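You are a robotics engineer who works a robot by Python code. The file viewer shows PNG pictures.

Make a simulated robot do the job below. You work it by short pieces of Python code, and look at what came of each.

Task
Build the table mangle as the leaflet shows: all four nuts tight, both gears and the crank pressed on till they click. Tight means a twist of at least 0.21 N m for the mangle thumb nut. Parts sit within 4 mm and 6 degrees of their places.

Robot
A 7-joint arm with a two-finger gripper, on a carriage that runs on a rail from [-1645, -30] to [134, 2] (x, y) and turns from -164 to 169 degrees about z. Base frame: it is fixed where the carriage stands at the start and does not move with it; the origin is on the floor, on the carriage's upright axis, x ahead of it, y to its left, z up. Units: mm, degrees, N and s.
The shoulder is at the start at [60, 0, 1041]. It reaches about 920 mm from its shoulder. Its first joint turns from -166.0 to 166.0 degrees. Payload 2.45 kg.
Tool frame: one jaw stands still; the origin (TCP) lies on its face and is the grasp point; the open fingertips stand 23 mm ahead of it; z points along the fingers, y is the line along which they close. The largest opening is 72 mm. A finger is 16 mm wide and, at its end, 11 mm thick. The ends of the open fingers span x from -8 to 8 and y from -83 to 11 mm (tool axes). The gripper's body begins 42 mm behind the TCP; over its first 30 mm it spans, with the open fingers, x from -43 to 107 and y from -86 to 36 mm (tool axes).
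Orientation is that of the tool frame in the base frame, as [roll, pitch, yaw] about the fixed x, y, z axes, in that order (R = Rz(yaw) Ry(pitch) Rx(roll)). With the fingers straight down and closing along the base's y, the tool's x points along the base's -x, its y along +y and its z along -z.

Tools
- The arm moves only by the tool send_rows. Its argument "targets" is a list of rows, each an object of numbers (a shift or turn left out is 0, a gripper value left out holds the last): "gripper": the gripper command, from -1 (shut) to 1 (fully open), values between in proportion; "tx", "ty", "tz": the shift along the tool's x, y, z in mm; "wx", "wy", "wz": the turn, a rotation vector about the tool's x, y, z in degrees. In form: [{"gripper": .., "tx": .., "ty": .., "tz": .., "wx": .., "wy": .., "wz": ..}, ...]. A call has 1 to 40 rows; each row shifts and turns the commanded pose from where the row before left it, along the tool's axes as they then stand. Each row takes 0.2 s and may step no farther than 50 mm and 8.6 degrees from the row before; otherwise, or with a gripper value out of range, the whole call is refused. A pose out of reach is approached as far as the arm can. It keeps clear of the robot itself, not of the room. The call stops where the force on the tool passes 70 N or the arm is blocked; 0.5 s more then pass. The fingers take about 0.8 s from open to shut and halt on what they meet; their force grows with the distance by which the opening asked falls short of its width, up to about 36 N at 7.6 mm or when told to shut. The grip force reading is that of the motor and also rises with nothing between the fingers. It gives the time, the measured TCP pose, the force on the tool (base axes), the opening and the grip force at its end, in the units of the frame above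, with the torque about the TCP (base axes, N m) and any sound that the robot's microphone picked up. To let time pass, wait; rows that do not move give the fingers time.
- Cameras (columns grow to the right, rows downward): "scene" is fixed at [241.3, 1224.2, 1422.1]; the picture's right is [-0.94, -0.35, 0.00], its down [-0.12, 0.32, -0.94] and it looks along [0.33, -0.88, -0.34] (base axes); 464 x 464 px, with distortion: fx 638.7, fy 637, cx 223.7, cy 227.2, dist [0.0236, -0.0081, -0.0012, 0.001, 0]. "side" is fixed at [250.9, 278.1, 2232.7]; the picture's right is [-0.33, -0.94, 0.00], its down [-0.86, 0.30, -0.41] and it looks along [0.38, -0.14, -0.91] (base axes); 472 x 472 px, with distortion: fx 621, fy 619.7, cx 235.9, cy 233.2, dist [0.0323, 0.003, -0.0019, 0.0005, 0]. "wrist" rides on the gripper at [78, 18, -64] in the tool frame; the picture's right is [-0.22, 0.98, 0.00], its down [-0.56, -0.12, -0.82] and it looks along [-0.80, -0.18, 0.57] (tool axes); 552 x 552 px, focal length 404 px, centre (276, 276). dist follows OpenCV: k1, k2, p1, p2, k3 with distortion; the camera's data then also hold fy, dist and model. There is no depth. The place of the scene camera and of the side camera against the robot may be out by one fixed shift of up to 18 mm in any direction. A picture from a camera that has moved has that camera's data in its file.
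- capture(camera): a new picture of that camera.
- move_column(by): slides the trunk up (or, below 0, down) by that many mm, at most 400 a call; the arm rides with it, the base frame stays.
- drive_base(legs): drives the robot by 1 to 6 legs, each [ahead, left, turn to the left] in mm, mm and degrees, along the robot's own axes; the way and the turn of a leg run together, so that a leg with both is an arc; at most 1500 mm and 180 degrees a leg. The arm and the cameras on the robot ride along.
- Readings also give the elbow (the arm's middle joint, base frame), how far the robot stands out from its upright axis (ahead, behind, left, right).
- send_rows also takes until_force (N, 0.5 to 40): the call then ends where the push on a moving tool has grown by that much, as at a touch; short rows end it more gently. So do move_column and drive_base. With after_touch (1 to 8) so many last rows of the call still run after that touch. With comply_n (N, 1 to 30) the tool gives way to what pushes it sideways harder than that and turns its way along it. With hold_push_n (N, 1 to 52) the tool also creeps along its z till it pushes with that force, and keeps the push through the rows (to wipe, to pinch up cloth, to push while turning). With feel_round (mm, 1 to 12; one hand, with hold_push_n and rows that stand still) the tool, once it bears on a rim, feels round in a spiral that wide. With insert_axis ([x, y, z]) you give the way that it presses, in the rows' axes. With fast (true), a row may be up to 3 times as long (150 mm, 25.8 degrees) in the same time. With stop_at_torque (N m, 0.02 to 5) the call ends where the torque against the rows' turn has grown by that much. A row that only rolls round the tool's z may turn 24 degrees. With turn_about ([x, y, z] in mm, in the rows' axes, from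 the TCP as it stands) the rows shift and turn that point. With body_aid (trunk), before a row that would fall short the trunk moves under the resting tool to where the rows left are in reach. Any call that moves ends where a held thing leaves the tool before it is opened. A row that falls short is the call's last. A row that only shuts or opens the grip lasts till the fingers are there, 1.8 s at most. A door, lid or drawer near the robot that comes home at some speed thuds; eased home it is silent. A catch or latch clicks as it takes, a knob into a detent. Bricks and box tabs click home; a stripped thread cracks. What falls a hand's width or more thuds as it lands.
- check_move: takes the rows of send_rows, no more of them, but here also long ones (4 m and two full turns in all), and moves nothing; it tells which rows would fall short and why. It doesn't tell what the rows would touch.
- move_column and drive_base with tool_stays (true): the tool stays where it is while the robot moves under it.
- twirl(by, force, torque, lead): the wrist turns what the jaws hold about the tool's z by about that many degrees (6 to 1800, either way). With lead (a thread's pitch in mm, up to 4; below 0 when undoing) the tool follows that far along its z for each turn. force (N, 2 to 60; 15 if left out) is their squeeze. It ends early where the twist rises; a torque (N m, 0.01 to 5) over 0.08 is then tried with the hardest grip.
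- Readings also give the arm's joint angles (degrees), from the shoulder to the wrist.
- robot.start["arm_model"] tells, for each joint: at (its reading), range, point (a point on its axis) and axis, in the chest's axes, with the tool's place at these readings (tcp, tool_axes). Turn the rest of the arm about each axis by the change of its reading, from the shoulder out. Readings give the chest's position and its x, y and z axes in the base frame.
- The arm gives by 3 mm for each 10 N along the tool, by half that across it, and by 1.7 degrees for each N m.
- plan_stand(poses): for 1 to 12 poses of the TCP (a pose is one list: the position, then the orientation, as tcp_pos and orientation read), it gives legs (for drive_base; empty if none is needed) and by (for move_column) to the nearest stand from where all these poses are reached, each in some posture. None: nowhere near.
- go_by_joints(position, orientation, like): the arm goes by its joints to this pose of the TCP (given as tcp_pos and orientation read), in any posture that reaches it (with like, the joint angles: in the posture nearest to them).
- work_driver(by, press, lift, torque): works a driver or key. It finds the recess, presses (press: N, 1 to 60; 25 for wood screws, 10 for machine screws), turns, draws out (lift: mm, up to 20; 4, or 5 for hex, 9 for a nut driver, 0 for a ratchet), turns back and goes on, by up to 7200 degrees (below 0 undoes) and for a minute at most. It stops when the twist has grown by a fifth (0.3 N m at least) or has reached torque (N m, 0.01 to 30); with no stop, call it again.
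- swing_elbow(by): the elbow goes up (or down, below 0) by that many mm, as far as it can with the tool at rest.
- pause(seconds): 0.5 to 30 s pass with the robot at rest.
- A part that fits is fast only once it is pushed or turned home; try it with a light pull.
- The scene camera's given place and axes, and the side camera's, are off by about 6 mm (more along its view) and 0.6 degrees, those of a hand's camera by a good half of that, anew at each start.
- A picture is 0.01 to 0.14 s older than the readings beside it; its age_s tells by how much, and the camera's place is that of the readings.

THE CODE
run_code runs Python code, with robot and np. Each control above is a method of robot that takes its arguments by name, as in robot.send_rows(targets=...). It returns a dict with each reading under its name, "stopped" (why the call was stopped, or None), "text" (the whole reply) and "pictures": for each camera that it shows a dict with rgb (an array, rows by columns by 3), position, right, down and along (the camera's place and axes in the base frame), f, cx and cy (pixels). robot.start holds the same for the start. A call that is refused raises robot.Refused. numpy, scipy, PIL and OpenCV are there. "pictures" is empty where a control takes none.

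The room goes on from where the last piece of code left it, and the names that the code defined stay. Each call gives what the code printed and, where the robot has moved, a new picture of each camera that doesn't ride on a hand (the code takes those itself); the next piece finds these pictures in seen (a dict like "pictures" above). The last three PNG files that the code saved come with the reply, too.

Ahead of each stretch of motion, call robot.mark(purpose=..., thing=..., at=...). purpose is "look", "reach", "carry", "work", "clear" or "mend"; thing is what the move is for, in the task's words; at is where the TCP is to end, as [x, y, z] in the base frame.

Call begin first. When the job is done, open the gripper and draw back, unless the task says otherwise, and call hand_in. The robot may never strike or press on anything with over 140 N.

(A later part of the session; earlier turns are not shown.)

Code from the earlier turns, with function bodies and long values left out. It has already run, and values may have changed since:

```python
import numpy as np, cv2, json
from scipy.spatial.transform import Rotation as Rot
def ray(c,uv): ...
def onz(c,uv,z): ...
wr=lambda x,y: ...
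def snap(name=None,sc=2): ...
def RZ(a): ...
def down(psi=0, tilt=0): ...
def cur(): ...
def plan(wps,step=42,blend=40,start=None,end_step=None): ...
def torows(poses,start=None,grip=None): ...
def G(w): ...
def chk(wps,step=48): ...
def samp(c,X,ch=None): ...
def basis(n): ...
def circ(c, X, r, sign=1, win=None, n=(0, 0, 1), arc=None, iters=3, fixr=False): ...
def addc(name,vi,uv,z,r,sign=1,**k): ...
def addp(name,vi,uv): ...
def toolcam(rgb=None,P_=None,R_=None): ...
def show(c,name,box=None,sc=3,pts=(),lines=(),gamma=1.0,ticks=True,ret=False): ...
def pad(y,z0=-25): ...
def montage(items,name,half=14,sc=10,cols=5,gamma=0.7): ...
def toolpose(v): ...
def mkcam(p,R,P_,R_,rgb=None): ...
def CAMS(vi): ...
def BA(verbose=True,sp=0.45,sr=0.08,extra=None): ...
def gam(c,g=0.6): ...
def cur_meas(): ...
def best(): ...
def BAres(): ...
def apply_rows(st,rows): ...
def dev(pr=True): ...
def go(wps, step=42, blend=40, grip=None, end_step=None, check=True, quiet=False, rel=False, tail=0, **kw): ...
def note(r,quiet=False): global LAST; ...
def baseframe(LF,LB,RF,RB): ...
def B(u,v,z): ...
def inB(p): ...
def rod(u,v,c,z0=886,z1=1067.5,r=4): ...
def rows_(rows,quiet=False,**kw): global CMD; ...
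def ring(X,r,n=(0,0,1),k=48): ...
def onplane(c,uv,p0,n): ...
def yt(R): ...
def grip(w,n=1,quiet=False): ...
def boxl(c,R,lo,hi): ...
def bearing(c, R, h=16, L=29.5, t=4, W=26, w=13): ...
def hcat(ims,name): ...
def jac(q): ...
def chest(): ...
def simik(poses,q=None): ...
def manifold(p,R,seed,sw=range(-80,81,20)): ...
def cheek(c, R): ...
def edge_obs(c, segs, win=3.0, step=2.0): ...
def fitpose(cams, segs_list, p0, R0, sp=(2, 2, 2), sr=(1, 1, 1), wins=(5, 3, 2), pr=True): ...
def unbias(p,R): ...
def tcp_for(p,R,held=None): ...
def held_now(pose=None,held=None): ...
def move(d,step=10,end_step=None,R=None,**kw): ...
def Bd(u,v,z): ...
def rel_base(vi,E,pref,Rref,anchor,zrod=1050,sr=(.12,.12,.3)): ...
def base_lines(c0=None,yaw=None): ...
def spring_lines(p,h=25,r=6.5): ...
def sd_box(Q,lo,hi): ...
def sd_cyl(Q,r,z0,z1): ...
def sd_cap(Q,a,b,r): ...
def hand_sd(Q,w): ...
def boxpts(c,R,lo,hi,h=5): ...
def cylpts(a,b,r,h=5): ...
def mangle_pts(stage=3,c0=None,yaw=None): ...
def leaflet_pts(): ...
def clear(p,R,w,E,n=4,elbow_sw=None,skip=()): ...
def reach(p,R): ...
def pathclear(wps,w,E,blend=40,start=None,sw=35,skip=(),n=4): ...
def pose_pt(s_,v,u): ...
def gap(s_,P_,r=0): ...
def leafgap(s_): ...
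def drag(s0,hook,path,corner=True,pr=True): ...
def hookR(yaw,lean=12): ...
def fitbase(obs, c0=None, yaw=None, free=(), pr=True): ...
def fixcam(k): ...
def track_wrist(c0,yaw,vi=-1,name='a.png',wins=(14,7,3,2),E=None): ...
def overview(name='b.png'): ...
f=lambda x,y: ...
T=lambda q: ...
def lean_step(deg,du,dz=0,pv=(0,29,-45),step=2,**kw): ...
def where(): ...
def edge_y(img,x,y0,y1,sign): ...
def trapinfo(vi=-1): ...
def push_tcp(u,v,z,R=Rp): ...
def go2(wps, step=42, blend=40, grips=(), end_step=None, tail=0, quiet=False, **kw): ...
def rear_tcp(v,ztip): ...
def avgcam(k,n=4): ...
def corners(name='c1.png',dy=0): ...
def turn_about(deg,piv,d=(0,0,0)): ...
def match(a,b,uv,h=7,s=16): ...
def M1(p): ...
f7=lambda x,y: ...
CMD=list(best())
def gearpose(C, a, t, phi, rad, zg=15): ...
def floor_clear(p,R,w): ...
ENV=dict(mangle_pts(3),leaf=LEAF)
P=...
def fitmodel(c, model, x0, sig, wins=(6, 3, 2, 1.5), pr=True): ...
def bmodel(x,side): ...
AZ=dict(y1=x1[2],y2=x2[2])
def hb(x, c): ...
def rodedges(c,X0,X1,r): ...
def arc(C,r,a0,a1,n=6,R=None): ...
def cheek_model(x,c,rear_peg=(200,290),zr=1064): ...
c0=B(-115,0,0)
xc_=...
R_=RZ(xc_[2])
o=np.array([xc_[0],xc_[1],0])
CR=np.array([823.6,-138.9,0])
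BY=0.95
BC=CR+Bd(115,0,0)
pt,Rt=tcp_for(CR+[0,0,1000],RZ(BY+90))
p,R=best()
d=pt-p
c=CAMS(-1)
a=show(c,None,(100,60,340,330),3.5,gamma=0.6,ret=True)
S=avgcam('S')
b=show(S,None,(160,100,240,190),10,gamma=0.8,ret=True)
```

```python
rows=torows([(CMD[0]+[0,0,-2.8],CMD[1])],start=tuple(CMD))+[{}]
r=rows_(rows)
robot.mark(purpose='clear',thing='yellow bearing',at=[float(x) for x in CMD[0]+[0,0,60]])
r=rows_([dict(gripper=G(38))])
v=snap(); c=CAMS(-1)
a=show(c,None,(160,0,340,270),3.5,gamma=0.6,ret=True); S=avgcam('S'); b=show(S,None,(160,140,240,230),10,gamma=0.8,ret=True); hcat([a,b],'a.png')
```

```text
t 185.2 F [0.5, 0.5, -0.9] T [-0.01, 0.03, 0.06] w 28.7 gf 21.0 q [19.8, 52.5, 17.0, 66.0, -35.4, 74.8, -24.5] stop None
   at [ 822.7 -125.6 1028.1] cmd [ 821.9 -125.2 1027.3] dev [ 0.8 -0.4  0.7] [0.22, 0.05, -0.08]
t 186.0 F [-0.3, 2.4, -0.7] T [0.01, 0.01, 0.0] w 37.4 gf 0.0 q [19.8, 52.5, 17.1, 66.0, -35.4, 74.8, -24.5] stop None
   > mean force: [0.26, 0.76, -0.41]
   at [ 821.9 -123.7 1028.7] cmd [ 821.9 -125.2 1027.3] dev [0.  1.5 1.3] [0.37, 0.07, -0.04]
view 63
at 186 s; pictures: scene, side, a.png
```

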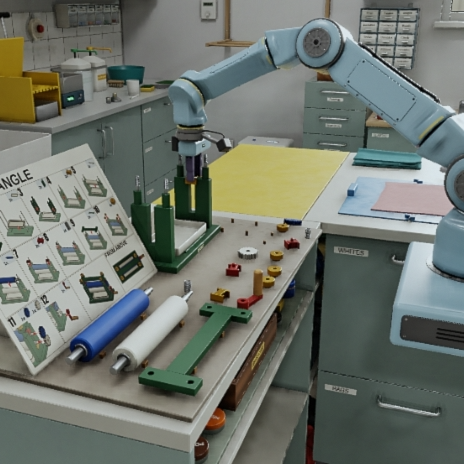

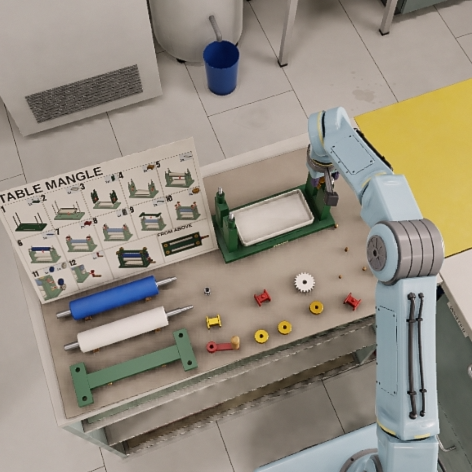

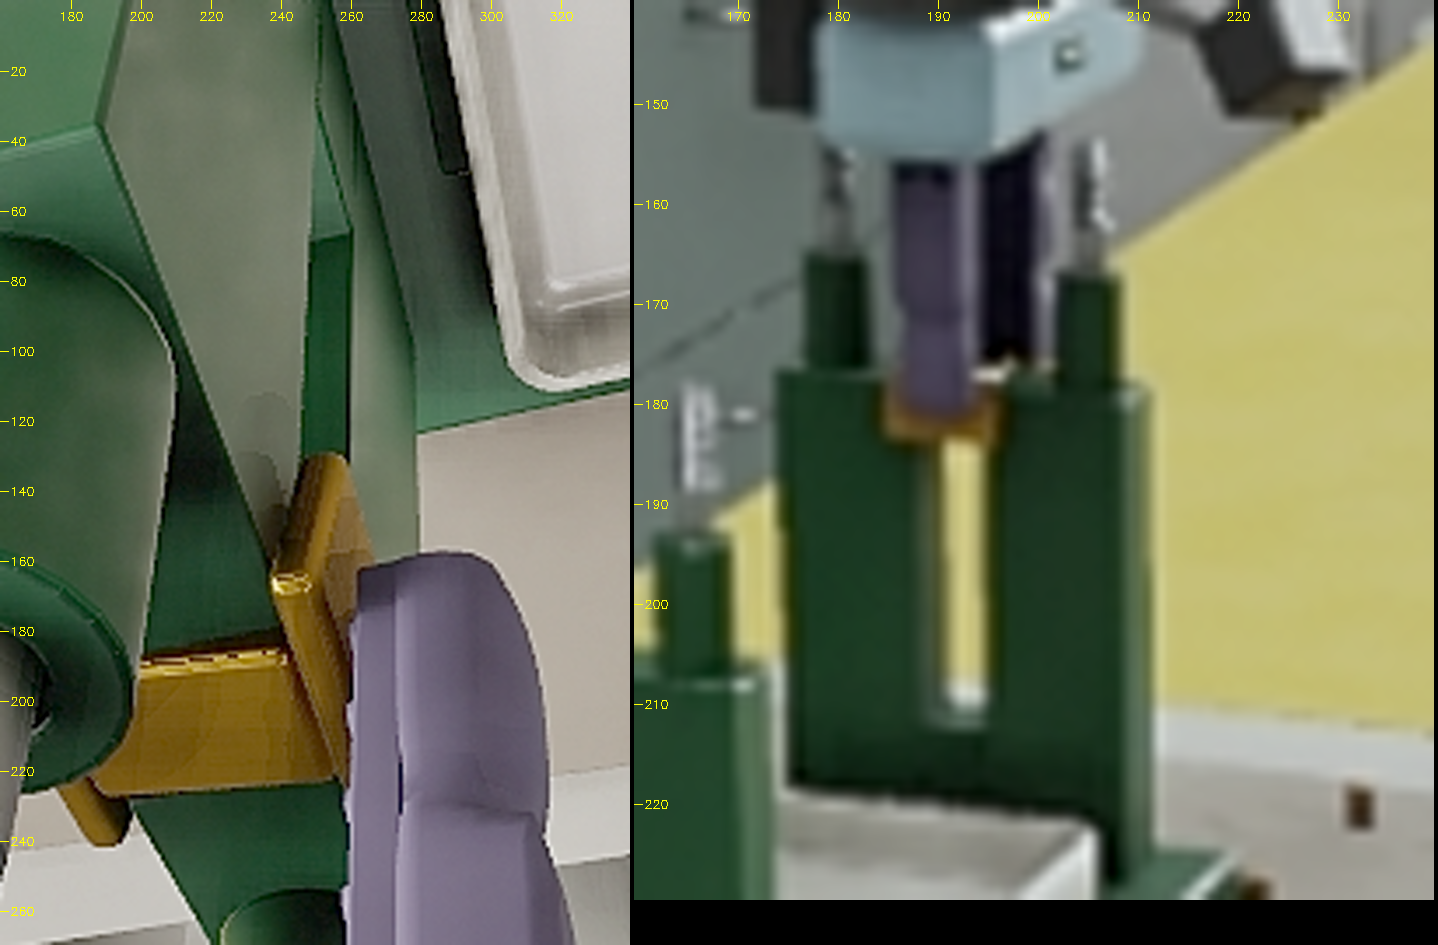

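```python
r=go([(CMD[0]+Bd(5,0,0.5),CMD[1])],step=3,end_step=2,tail=2)
v=snap(); c=CAMS(-1)
a=show(c,None,(160,0,340,270),3.5,gamma=0.6,ret=True); S=avgcam('S'); b=show(S,None,(160,140,240,230),10,gamma=0.8,ret=True); hcat([a,b],'a.png')
```

```text
t 186.9 F [-0.4, 0.8, 0.0] T [0.02, 0.03, 0.0] w 37.4 gf 0.0 q [19.6, 52.2, 17.1, 66.6, -35.3, 74.5, -23.9] stop None
   > mean force: [0.0, 0.1, -0.3]
   at [ 822.  -121.1 1028.5] cmd [ 821.8 -120.2 1027.8] dev [ 0.1 -0.9  0.6] [0.24, 0.01, -0.06]
   to aim [ 0.1 -0.9  0.6] [0.24, 0.01, -0.06] rows 4
view 64
at 187 s; pictures: scene, side, a.png
```

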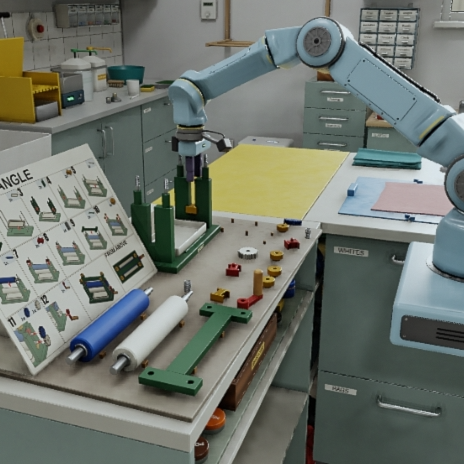

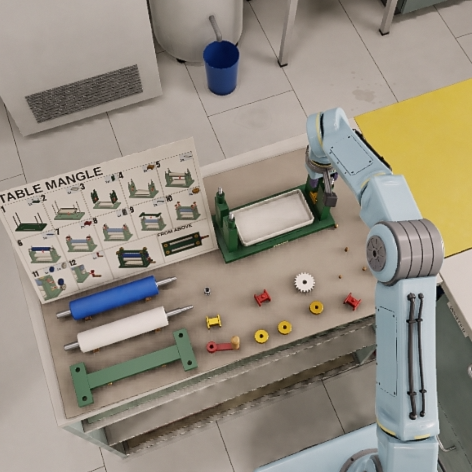

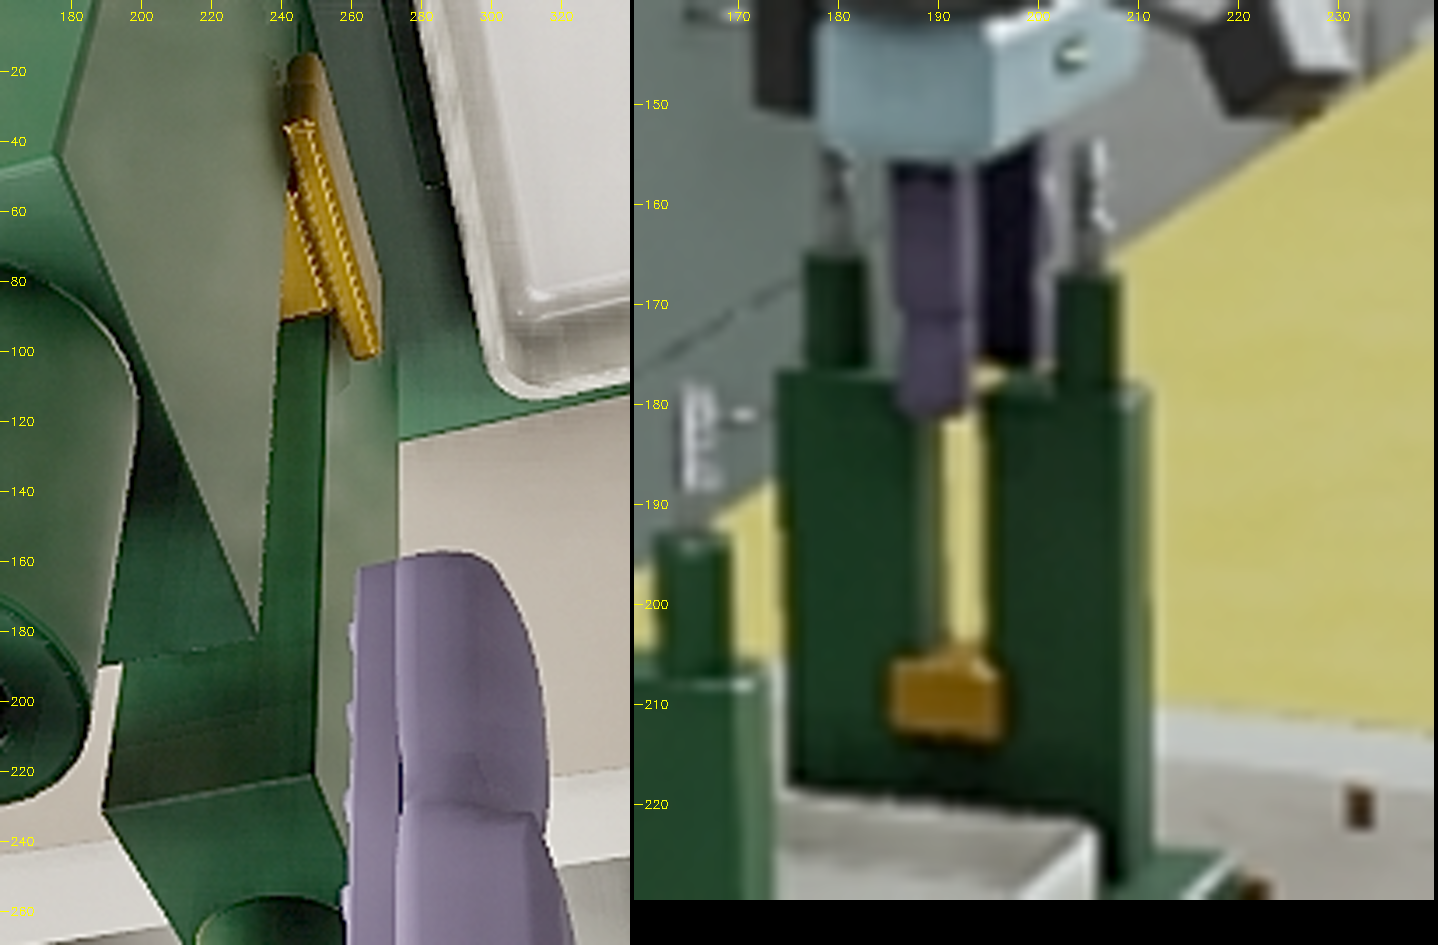

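```python
BC=CR+Bd(115,0,0); ENV.update(mangle_pts(3))
Rg=down(AZ['y2']-90); pg=P['y2']+Rg.apply([0,14.5+1.8,0])+[0,0,29.8]; ph=pg+[0,0,24]
wps=[(CMD[0]+[0,0,32],CMD[1]),(CMD[0]+[-4,55,45],CMD[1]),(np.array([715,30,1060.]),down(-3)),(ph+[0,-8,55],Rg),(ph,Rg)]
m=pathclear(wps,38,ENV,blend=25,n=6)
robot.mark(purpose='reach',thing='yellow bearing',at=[float(x) for x in pg])
r=go(wps,step=42,blend=25,end_step=5)
v=snap(); c=CAMS(-1)
def bmodel2(x):
    cx,cy,yaw=x; return bmodel([cx,cy,yaw,29.0,27.2,14.9,14.1],1)
x2=fitmodel(c,bmodel2,[*P['y2'][:2],AZ['y2']],[1,1,1.5],wins=(4,3,2))
show(c,'a.png',None,2,lines=bmodel2(x2),gamma=0.7)
```

```text
clear [(3, ('body', 'rodR'), np.float64(0.0)), (4, ('black', 'rodR'), np.float64(0.0)), (9, ('fix', 'cheekR'), np.float64(0.0)), (9, ('mov', 'cheekR'), np.float64(0.0)), (17, ('mov', 'rodR'), np.float64(0.12)), (25, ('fix', 'rodR'), np.float64(0.0))] reach 658
t 190.5 F [0.9, -0.1, -0.2] T [0.01, 0.01, 0.03] w 37.4 gf 0.1 q [-15.3, 43.6, 12.6, 108.6, -26.3, 34.2, 40.0] stop None
   at [636.8 206.3 926.5] cmd [634.3 204.1 923.3] dev [2.5 2.3 3.2] [0.25, 0.01, -0.24]
   to aim [2.5 2.3 3.2] [0.25, 0.01, -0.24] rows 15
view 65
  edges [-0.1, 0.6, -0.2, 1.1, 1.4, -1.5, -0.2, 0.2, 0.1]
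  x [632.63, 187.4, 81.1] sd [0.11, 0.09, 0.58]
at 190 s; pictures: scene, side, a.png
```

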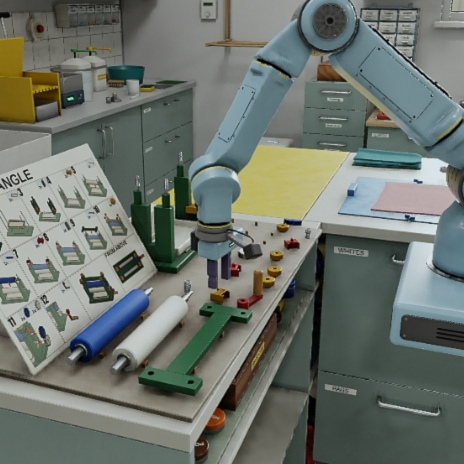

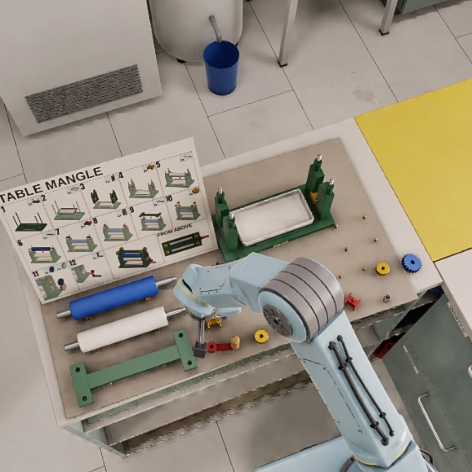

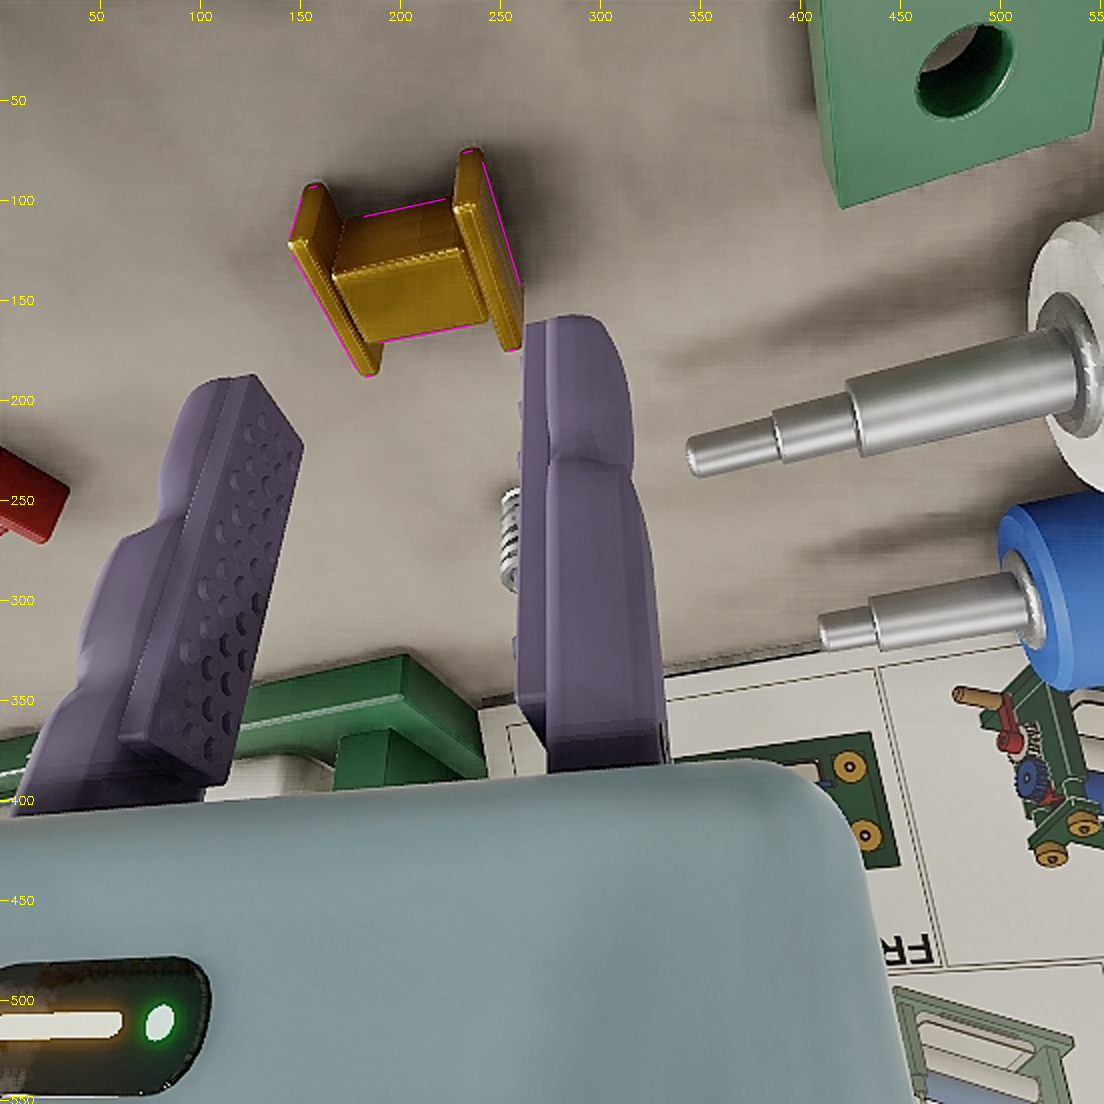

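```python
P['y2']=np.array([*x2[:2],869.5]); AZ['y2']=x2[2]
def descend(pg,Rg,k=0.5,step=12,lead=10,**kw):
    e=best()[0]-CMD[0]; t=pg-k*e; a=-Rg.apply([0,0,1])
    return go([(t+lead*a,Rg),(t,Rg)],step=step,blend=5,end_step=3,**kw)
Rg=down(AZ['y2']-90); pg=P['y2']+Rg.apply([0,14.5+1.6,0])+[0,0,29.8]
r=descend(pg,Rg,until_force=8); p,R=best(); o0=R.inv().apply(P['y2']-p); print('part in tool',o0)
if not r['stopped'] and -18<o0[1]<-14.4 and o0[2]<32.5:
    r=grip(23.5); v=snap(); c=CAMS(-1); o0=c['tR'].inv().apply(P['y2']-c['tp'])
    xh=fitmodel(c,lambda x:hb(x,c),[o0[0],-14.3,o0[2],0,0,0],[1.5,1,.4,1,1,1],wins=(4,3,2))
    show(c,'b2.png',(100,80,360,300),3,gamma=0.7,lines=hb(xh,c))
    HELD=(xh[:3],Rot.from_rotvec(np.radians(xh[3:6]))*Rot.from_matrix([[0,1,0],[1,0,0],[0,0,-1]]))
    pt,Rt=tcp_for(B(115,0,1024),RZ(BY+90))
    wps=[(CMD[0]+[0,0,70],CMD[1]),(np.array([720,120,1100.]),down(-3)),(pt+[-25,0,62],Rt),(pt+[0,0,35],Rt),(pt,Rt)]
    m=pathclear(wps,29,ENV,blend=25,n=6)
```

```text
t 192.0 F [-0.1, 0.8, 0.4] T [-0.01, 0.02, -0.01] w 37.4 gf 0.0 q [-15.9, 46.4, 11.3, 109.1, -26.1, 30.3, 41.5] stop None
   at [635.8 202.2 900.3] cmd [633.9 202.2 897.7] dev [1.9 0.1 2.6] [0.15, -0.01, 0.01]
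   to aim [1.9 0.1 2.6] [0.15, -0.01, 0.02] rows 3
part in tool [  0.8 -15.2  30.8]
t 193.4 F [-0.2, 0.1, -0.2] T [0.0, 0.05, -0.01] w 28.8 gf 21.4 q [-15.9, 46.4, 11.3, 109.0, -26.1, 30.3, 41.5] stop None
   > mean force: [0.07, 0.0, 0.14]
   at [635.7 202.6 900.3] cmd [633.9 202.2 897.7] dev [1.9 0.5 2.6] [0.21, -0.02, 0.01]
view 66
  edges [0.0, 0.0, -0.1, 1.1, 1.4, -1.4, -0.3, 0.1]
  x [0.79, -14.64, 30.53, 0.16, 0.21, -0.1] sd [0.31, 0.21, 0.29, 0.79, 0.84, 0.62]
   clear [(18, ('fix', 'cheekL'), np.float64(1.0)), (18, ('mov', 'cheekL'), np.float64(1.0)), (19, ('mov', 'rodL'), np.float64(0.89)), (20, ('fix', 'rodL'), np.float64(0.85)), (28, ('body', 'rodL'), np.float64(1.0)), (29, ('body', 'handle'), np.float64(0.0))] reach 658
at 193 s; pictures: scene, side, b2.png
```

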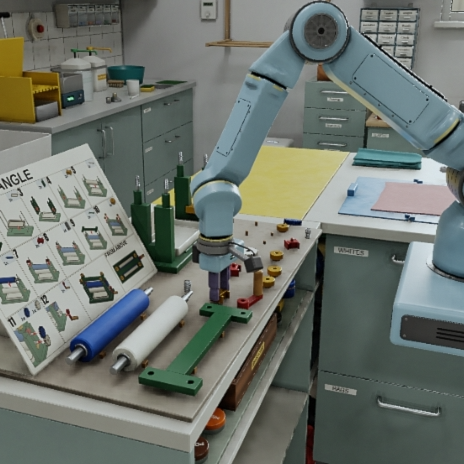

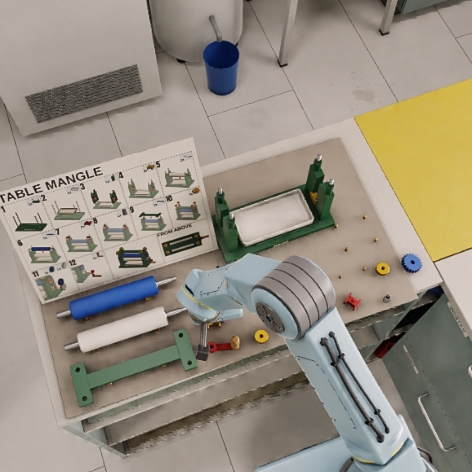

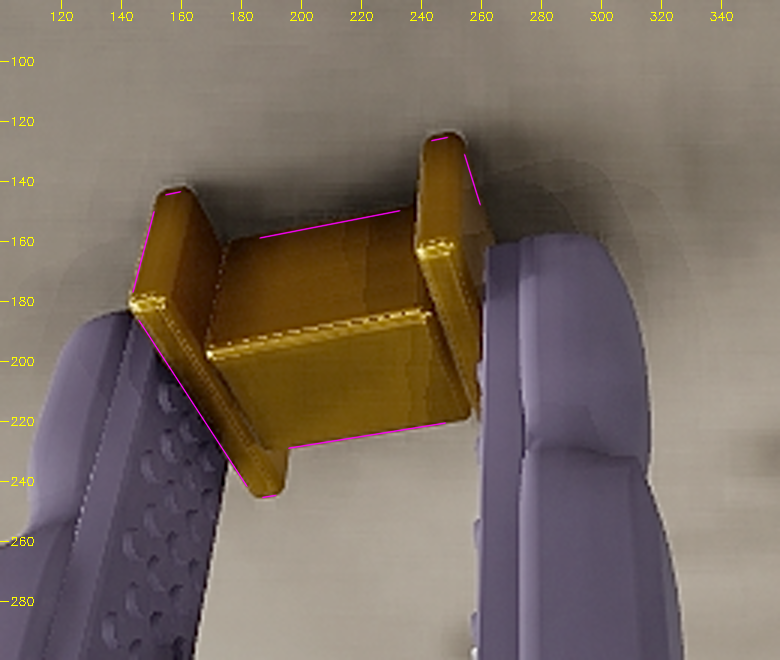

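```python
wps=[(CMD[0]+[0,0,70],CMD[1]),(np.array([720,120,1108.]),down(-3)),(pt+[-16,0,70],Rt),(pt+[0,0,45],Rt),(pt,Rt)]
robot.mark(purpose='carry',thing='yellow bearing',at=[float(x) for x in pt-[0,0,26]])
r=go(wps,step=40,blend=20,end_step=3)
v=snap(); c=CAMS(-1); c0=B(115,0,0)
sig=[2,2,.3,.4,.5,.1,.2,.15,.05,1]
xl=fitmodel(c,lambda x:cheek_model(x,c),[c0[0],c0[1],BY,1010.3,1039,8.93,7.9,19.55,3.95,925],sig,wins=(5,3,2,1.5))
show(c,'a.png',(100,0,330,360),3,lines=cheek_model(xl,c),gamma=0.6)
print(c0,'held',held_now()[0])
```

```text
t 196.5 F [0.6, -1.2, 0.2] T [0.0, 0.02, 0.01] w 28.8 gf 21.3 q [-1.0, 50.0, 16.5, 66.0, -35.5, 77.7, -4.9] stop None
   at [ 822.2  105.6 1056.5] cmd [ 820.2  105.6 1054.6] dev [ 1.9 -0.   1.9] [0.08, 0.18, -0.28]
   to aim [ 1.9 -0.   1.9] [0.08, 0.18, -0.28] rows 13
view 67
  edges [0.1, -0.3, 0.2, 0.1, -0.1, 0.1, -0.0, 0.3, 0.1, None, None, None, None, -0.0, -0.1, 0.2, -0.1, -0.3, -0.2, -0.2, 0.5, 0.8, 0.8, 1.0, -1.3, -1.1, 0.6, -0.9]
  x [819.3, 92.1, 1.11, 1010.22, 1038.83, 8.9, 8.0, 19.58, 3.93, 925.0] sd [0.15, 0.08, 0.1, 0.3, 0.28, 0.05, 0.12, 0.1, 0.05, 1.0]
[819.8  91.1   0. ] held [ 821.5   91.1 1025.9]
at 196 s; pictures: scene, side, a.png
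```

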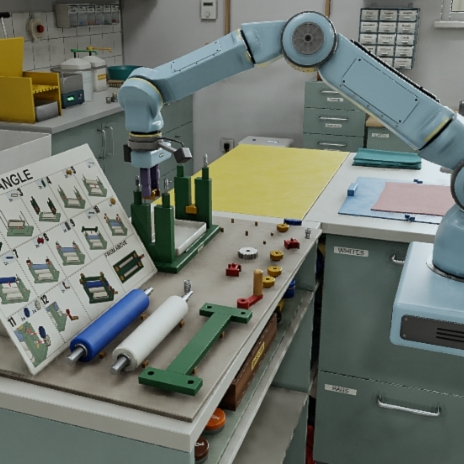

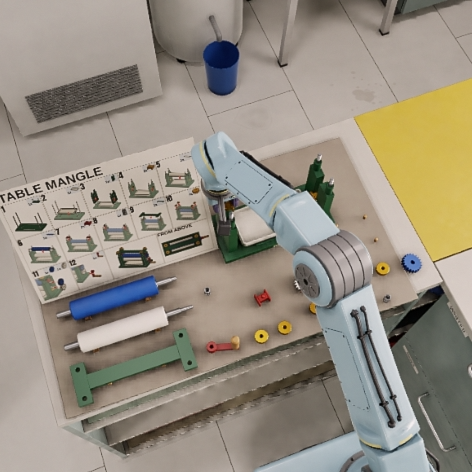

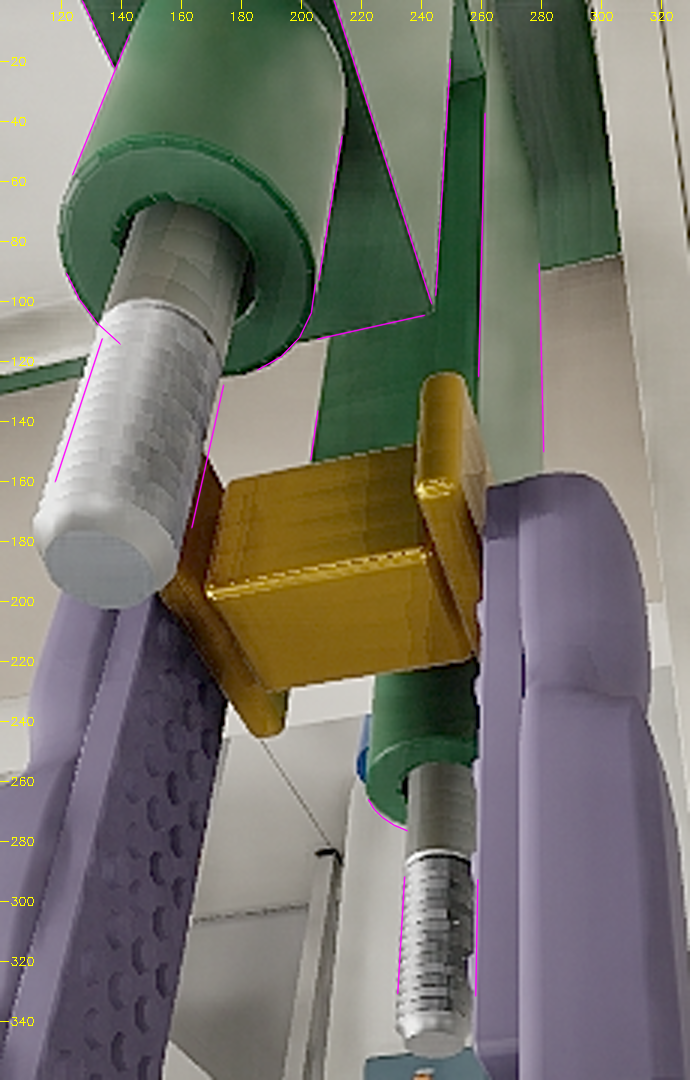

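```python
CL=np.array([819.3,92.1,0]); BC=(CL+CR)/2; BY=1.08; ENV.update(mangle_pts(3))
pt,Rt=tcp_for(CL+[0,0,998],RZ(BY+90)); t=pt-np.array([1.0,0.3,0.8])
r=go([(t+[0,0,19],Rt),(t,Rt)],step=5,blend=3,end_step=3,until_force=6)
print('held',inB(held_now()[0]))
if not r['stopped']:
    robot.mark(purpose='clear',thing='yellow bearing',at=[float(x) for x in CMD[0]+[0,0,60]])
    rows=torows([(CMD[0]+Bd(2,0,0),CMD[1]),(CMD[0]+Bd(4.5,0,0.5),CMD[1])],start=tuple(CMD)); rows[0]['gripper']=G(40)
    r=rows_(rows+[{}])
v=snap(); c=CAMS(-1)
a=show(c,None,(160,0,340,270),3.5,gamma=0.6,ret=True); S=avgcam('S'); b=show(S,None,(110,170,200,270),10,gamma=0.8,ret=True); hcat([a,b],'a.png')
```

```text
t 198.2 F [0.2, 0.4, -0.9] T [0.03, 0.02, 0.0] w 28.8 gf 21.4 q [-1.0, 51.5, 16.4, 68.1, -34.6, 73.4, -2.9] stop None
   at [ 820.2  105.9 1028.8] cmd [ 818.7  106.4 1027.8] dev [ 1.4 -0.5  1. ] [0.06, 0.23, -0.43]
   to aim [ 1.4 -0.5  1. ] [0.06, 0.23, -0.43] rows 6
held [114.8   0.2 998.2]
t 198.8 F [0.6, -0.3, 0.1] T [0.04, -0.02, 0.0] w 39.6 gf 0.0 q [-1.5, 51.5, 16.3, 67.9, -34.6, 73.5, -2.6] stop None
   at [ 819.9  110.2 1029.3] cmd [ 818.6  110.9 1028.3] dev [ 1.3 -0.7  1. ] [0.13, 0.17, -0.39]
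view 68
at 199 s; pictures: scene, side, a.png
```

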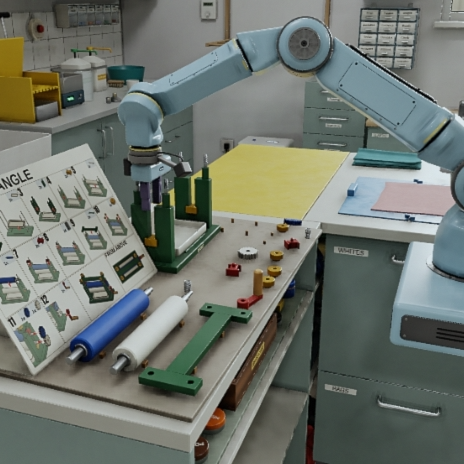

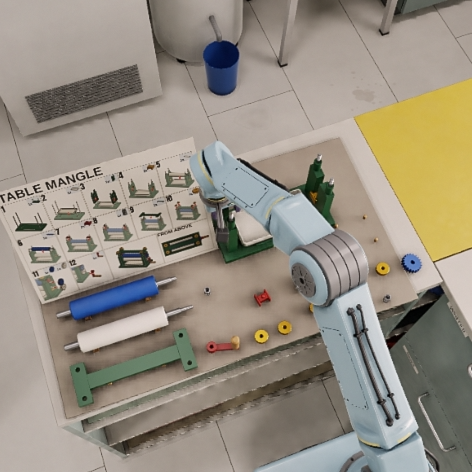

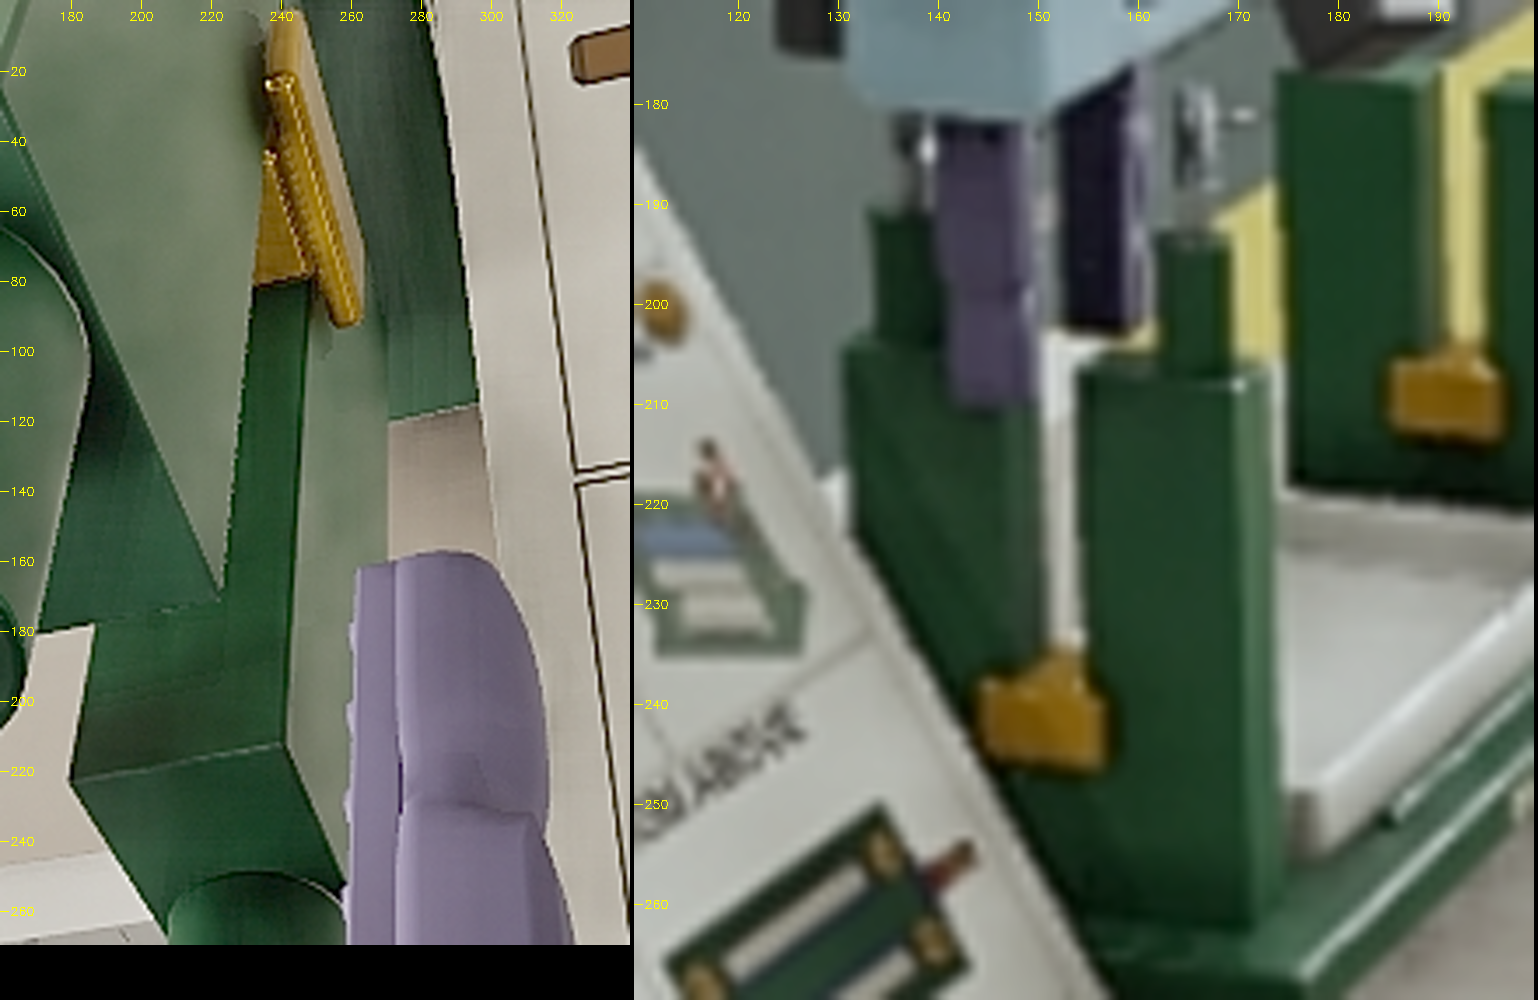

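```python
c=CAMS(65); c2=CAMS(57); D=avgcam('D'); S=avgcam('S')
# white roller: shaft tip and step centres, on the plane of the axis
for nm,pts_ in (('white',dict(tip=((694,457),(876,454)),s1=((780,435),(950,457)),s2=((855,417),(1012,461)))),('blue',dict(tip=((826,632),(818,631)),s1=((876,622),(862,633))))):
    for k,(a,b) in pts_.items(): print(nm,k,onz(c,wr(*a),892),onz(c2,wr(*b),892))
a=show(c,None,(330,90,552,360),4.5,gamma=0.8,ret=True); b=show(D,None,(45,255,215,385),6,gamma=0.9,ret=True); hcat([a,b],'a.png')
```

```text
white tip [677.1 221.6 892. ] [676.4 220.9 892. ]
white s1 [677.  237.1 892. ] [676.  237.3 892. ]
white s2 [677.3 249.8 892. ] [676.1 251.4 892. ]
blue tip [753.3 237.1 892. ] [752.2 236.3 892. ]
blue s1 [752.8 249.  892. ] [752.4 249.6 892. ]
at 199 s; pictures: none, as the robot has not moved
```

```python
show(c,'a.png',(330,90,552,360),4.5,gamma=0.8); show(D,'c1.png',(45,255,215,385),7,gamma=0.9); show(S,'c2.png',(50,275,200,385),8,gamma=0.9)
```

```text
at 199 s; pictures: a.png, c1.png, c2.png
```

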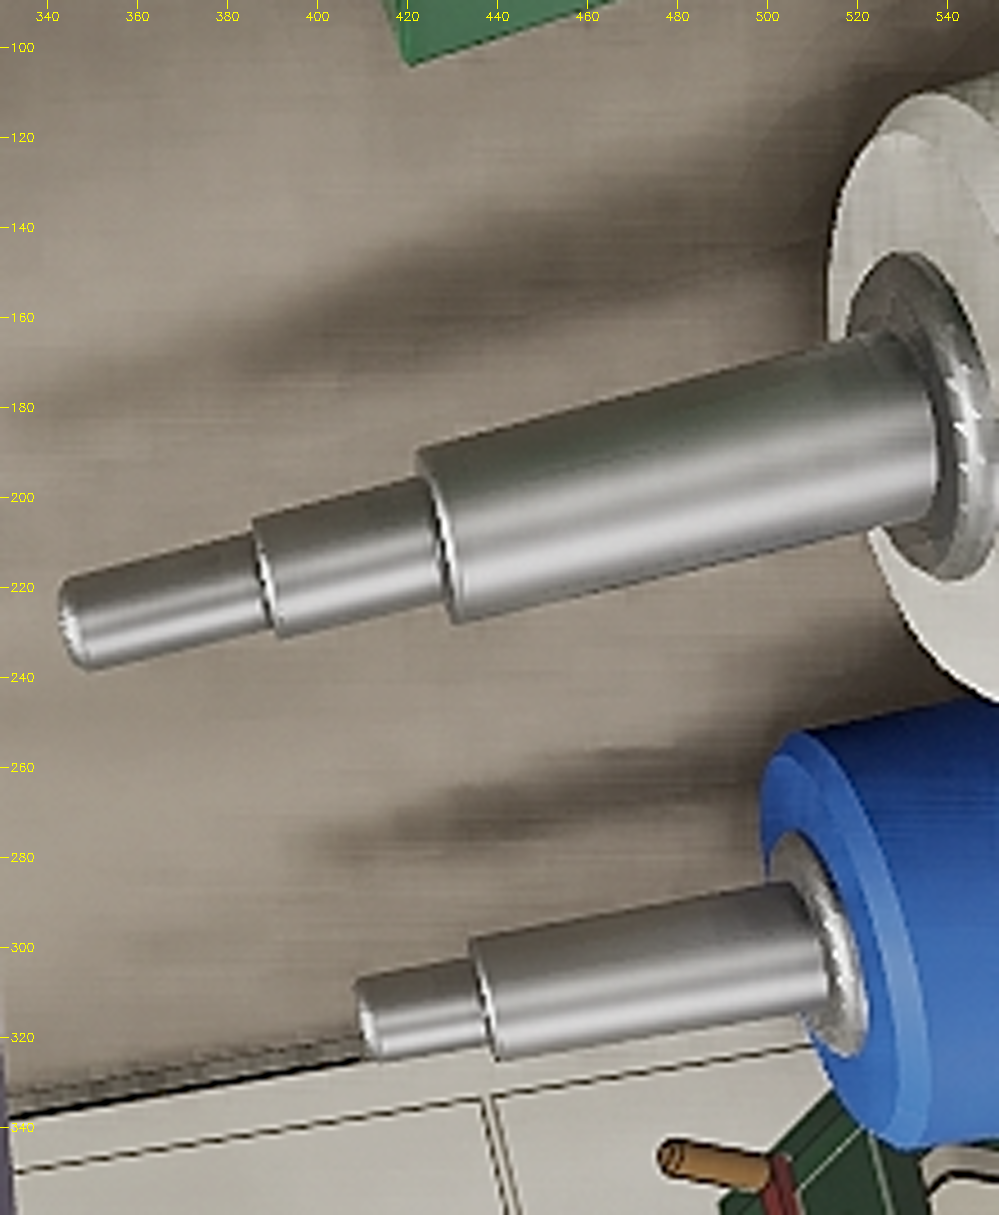

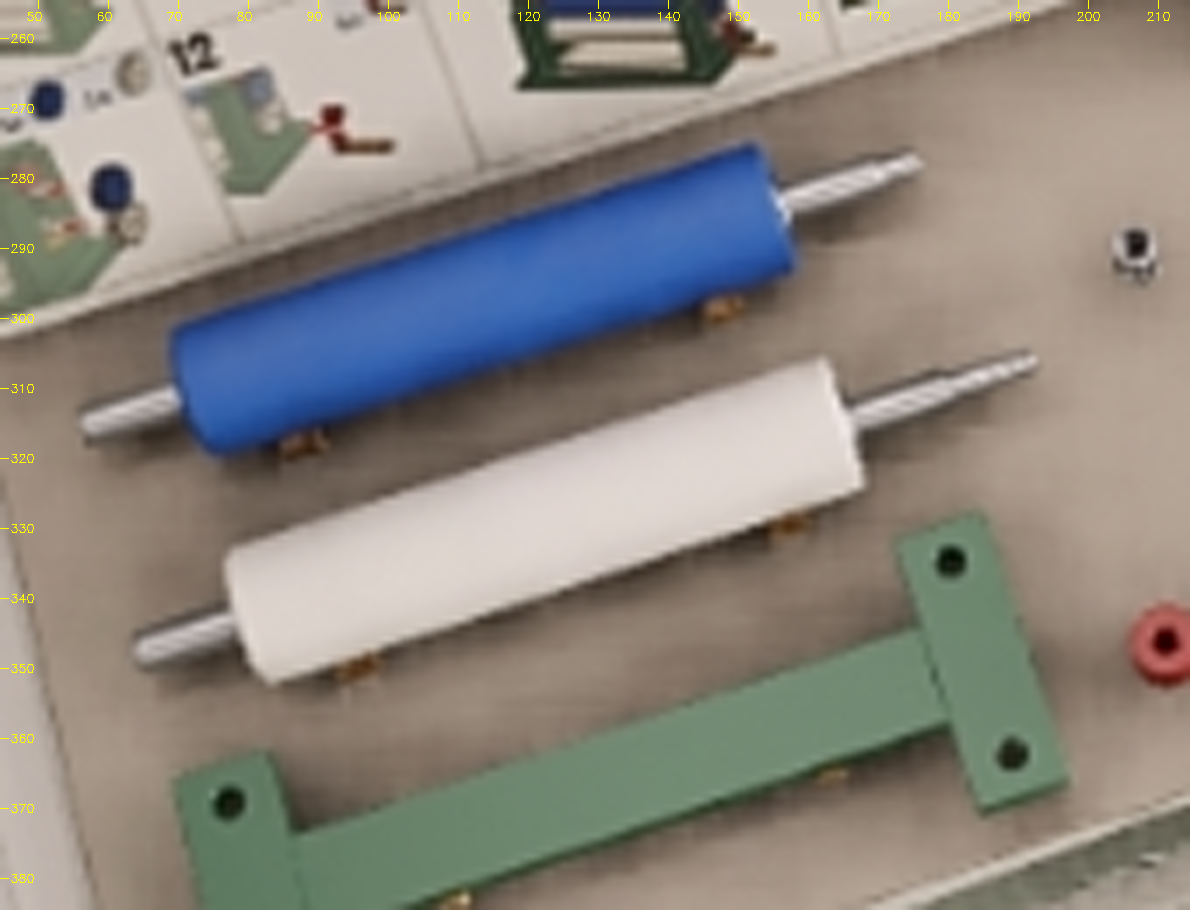

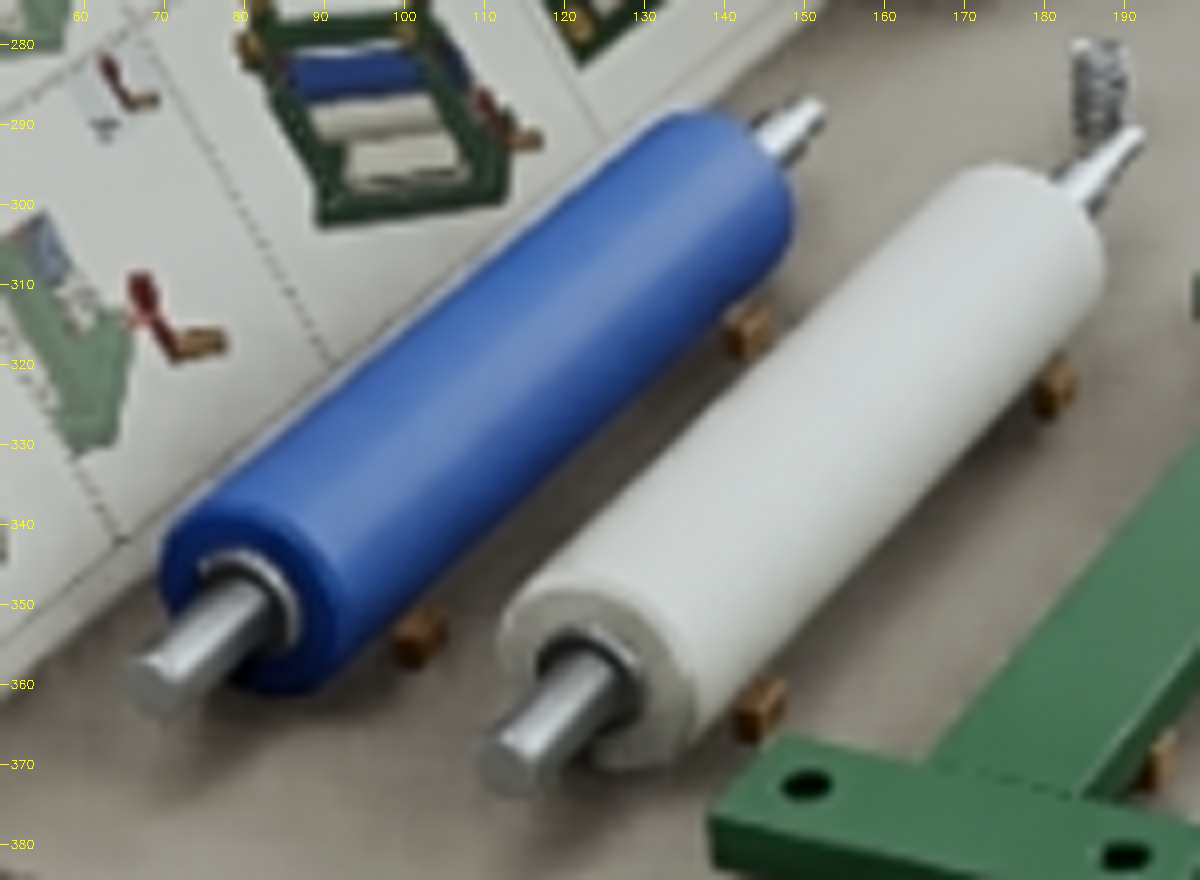

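```python
def shaft_model(x,c,steps):
    x0,y0,z0,az=x[:4]; a=RZ(az).apply([0,1,0]); o=np.array([x0,y0,z0]); sg=[]
    for (s0,s1),r_ in zip(steps,x[4:]): sg+=rodedges(c,o+a*s0,o+a*s1,r_)
    return sg
stW=[(2,13),(17,27),(32,56)]; stB=[(2,10),(15,40)]
xw=fitmodel([c,c2],[lambda x:shaft_model(x,c,stW),lambda x:shaft_model(x,c2,stW)],[677,221.3,892,-0.8,3.3,4.3,6],[2,.1,1,.3,1,1,1],wins=(4,3,2))
xb=fitmodel([c,c2],[lambda x:shaft_model(x,c,stB),lambda x:shaft_model(x,c2,stB)],[753,236.8,892,-0.5,4.3,6],[2,.1,1,.3,1,1],wins=(4,3,2))
g=lambda x,y:np.array([330+(x+.5)/4.5-.5,90+(y+.5)/4.5-.5])
def along(c,uv,x):   # place along the axis of a silhouette point
    o=np.array(x[:3]); a=RZ(x[3]).apply([0,1,0]); d=ray(c,uv); d=np.array(d[1] if isinstance(d,tuple) else d).ravel(); C=np.array(c['position']); t=np.linalg.lstsq(np.c_[a,-d],C-o,rcond=None)[0]; return round(t[0],1),round(np.linalg.norm(o+a*t[0]-C-d*t[1]),1)
print('white',[along(c,g(*q),xw) for q in((62,585),(85,668),(252,518),(278,637),(415,452),(455,623),(868,336),(918,520),(905,252),(945,580),(930,93))])
print('blue',[along(c,g(*q),xb) for q in((356,982),(375,1058),(469,940),(498,1059),(785,882),(820,1012),(790,830),(845,1056),(800,731),(905,1149),(782,755))])
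h=lambda x,y:np.array([45+(x+.5)/7-.5,255+(y+.5)/7-.5])
print('D white',[onz(D,h(*q),892) for q in((1038,358),(828,358),(866,486),(226,552),(270,684),(134,652))])
print('D blue',[onz(D,h(*q),892) for q in((924,161),(757,143),(797,270),(170,328),(212,457),(79,425))])
k=lambda x,y:np.array([50+(x+.5)/8-.5,275+(y+.5)/8-.5])
print('S',onz(S,k(508,762),892),onz(S,k(156,682),892))
```

```text
edges [-0.1, -0.1, 0.3, 0.2, -2.2, -0.1]
  edges [1.1, 1.4, -1.1, 1.5, -0.5, 1.4]
  x [676.43, 221.3, 891.89, -0.9, 3.36, 4.21, 6.43] sd [0.96, 0.1, 0.84, 0.21, 0.1, 0.12, 0.09]
  edges [0.1, -0.0, -0.1, -0.1]
  edges [-1.3, 1.2, 1.2, 1.3]
  x [752.99, 236.8, 892.36, -0.52, 4.9, 6.85] sd [1.37, 0.1, 0.72, 0.29, 0.19, 0.11]
white [(np.float64(-0.1), np.float64(2.8)), (np.float64(0.2), np.float64(4.1)), (np.float64(15.3), np.float64(4.3)), (np.float64(15.3), np.float64(5.2)), (np.float64(27.9), np.float64(6.1)), (np.float64(28.2), np.float64(7.3)), (np.float64(59.0), np.float64(6.0)), (np.float64(59.9), np.float64(7.6)), (np.float64(62.1), np.float64(11.1)), (np.float64(60.6), np.float64(12.2)), (np.float64(64.6), np.float64(21.1))]
blue [(np.float64(-0.7), np.float64(4.4)), (np.float64(-0.6), np.float64(4.2)), (np.float64(11.7), np.float64(6.6)), (np.float64(11.8), np.float64(6.5)), (np.float64(43.1), np.float64(6.5)), (np.float64(43.1), np.float64(7.2)), (np.float64(44.7), np.float64(11.7)), (np.float64(44.2), np.float64(11.9)), (np.float64(47.7), np.float64(21.5)), (np.float64(46.9), np.float64(21.9)), (np.float64(45.6), np.float64(19.5))]
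D white [array([678.8, 219.8, 892. ]), array([701.4, 282.9, 892. ]), array([657.1, 284. , 892. ]), array([704.5, 478.5, 892. ]), array([659.2, 475.8, 892. ]), array([683.2, 512.7, 892. ])]
D blue [array([755. , 233.8, 892. ]), array([779.3, 283.2, 892. ]), array([733.1, 283.6, 892. ]), array([782.1, 477.6, 892. ]), array([736. , 475.2, 892. ]), array([760.4, 512.1, 892. ])]
S [682.4 511.8 892. ] [759.1 510.6 892. ]
at 199 s; pictures: none, as the robot has not moved
```

```python
RW=dict(c=np.array([679.8,380,891.8]),az=-1.15); RB=dict(c=np.array([756.3,379.5,891.8]),az=-1.3)
def roller_grip(Rr_,gap=1.2,u=-3,zg=6,tilt=6):
    R=down(Rr_['az']-90,tilt); C=Rr_['c']+RZ(Rr_['az']).apply([0,u,0]); return C-R.apply([0,-22-gap,zg]),R
pg,Rg=roller_grip(RW); ph=pg+[0,0,52]
ENV['blueR']=cylpts(RB['c']-[2,97,0],RB['c']+[2,97,0],22)
wps=[(CMD[0]+[0,0,40],CMD[1]),(CMD[0]+[-5,45,70],down(-5)),(np.array([740,290,1085.]),down(-55,3)),(ph+[0,-5,50],Rg),(ph,Rg)]
m=pathclear(wps,56,ENV,blend=30,n=6)
robot.mark(purpose='reach',thing='white roller',at=[float(x) for x in pg])
r=go2(wps,step=42,blend=30,grips=[(0.3,G(58))],end_step=5)
v=snap('a.png')
```

```text
clear [(4, ('body', 'rodL'), np.float64(0.0)), (5, ('black', 'rodL'), np.float64(0.0)), (6, ('mov', 'rodL'), np.float64(0.16)), (9, ('fix', 'cheekL'), np.float64(0.0)), (26, ('fix', 'rodL'), np.float64(0.0)), (27, ('mov', 'cheekL'), np.float64(0.0))] reach 666
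t 202.9 F [0.4, 0.5, -0.7] T [-0.01, 0.01, -0.02] w 57.8 gf 0.1 q [-33.9, 54.4, 1.0, 74.9, -8.6, 55.3, 107.2] stop None
   at [705.3 376.1 953. ] cmd [702.9 375.9 949.8] dev [2.4 0.2 3.2] [0.12, 0.3, -0.24]
   to aim [2.4 0.2 3.2] [0.12, 0.3, -0.24] rows 18
view 69
at 203 s; pictures: scene, side, a.png
```

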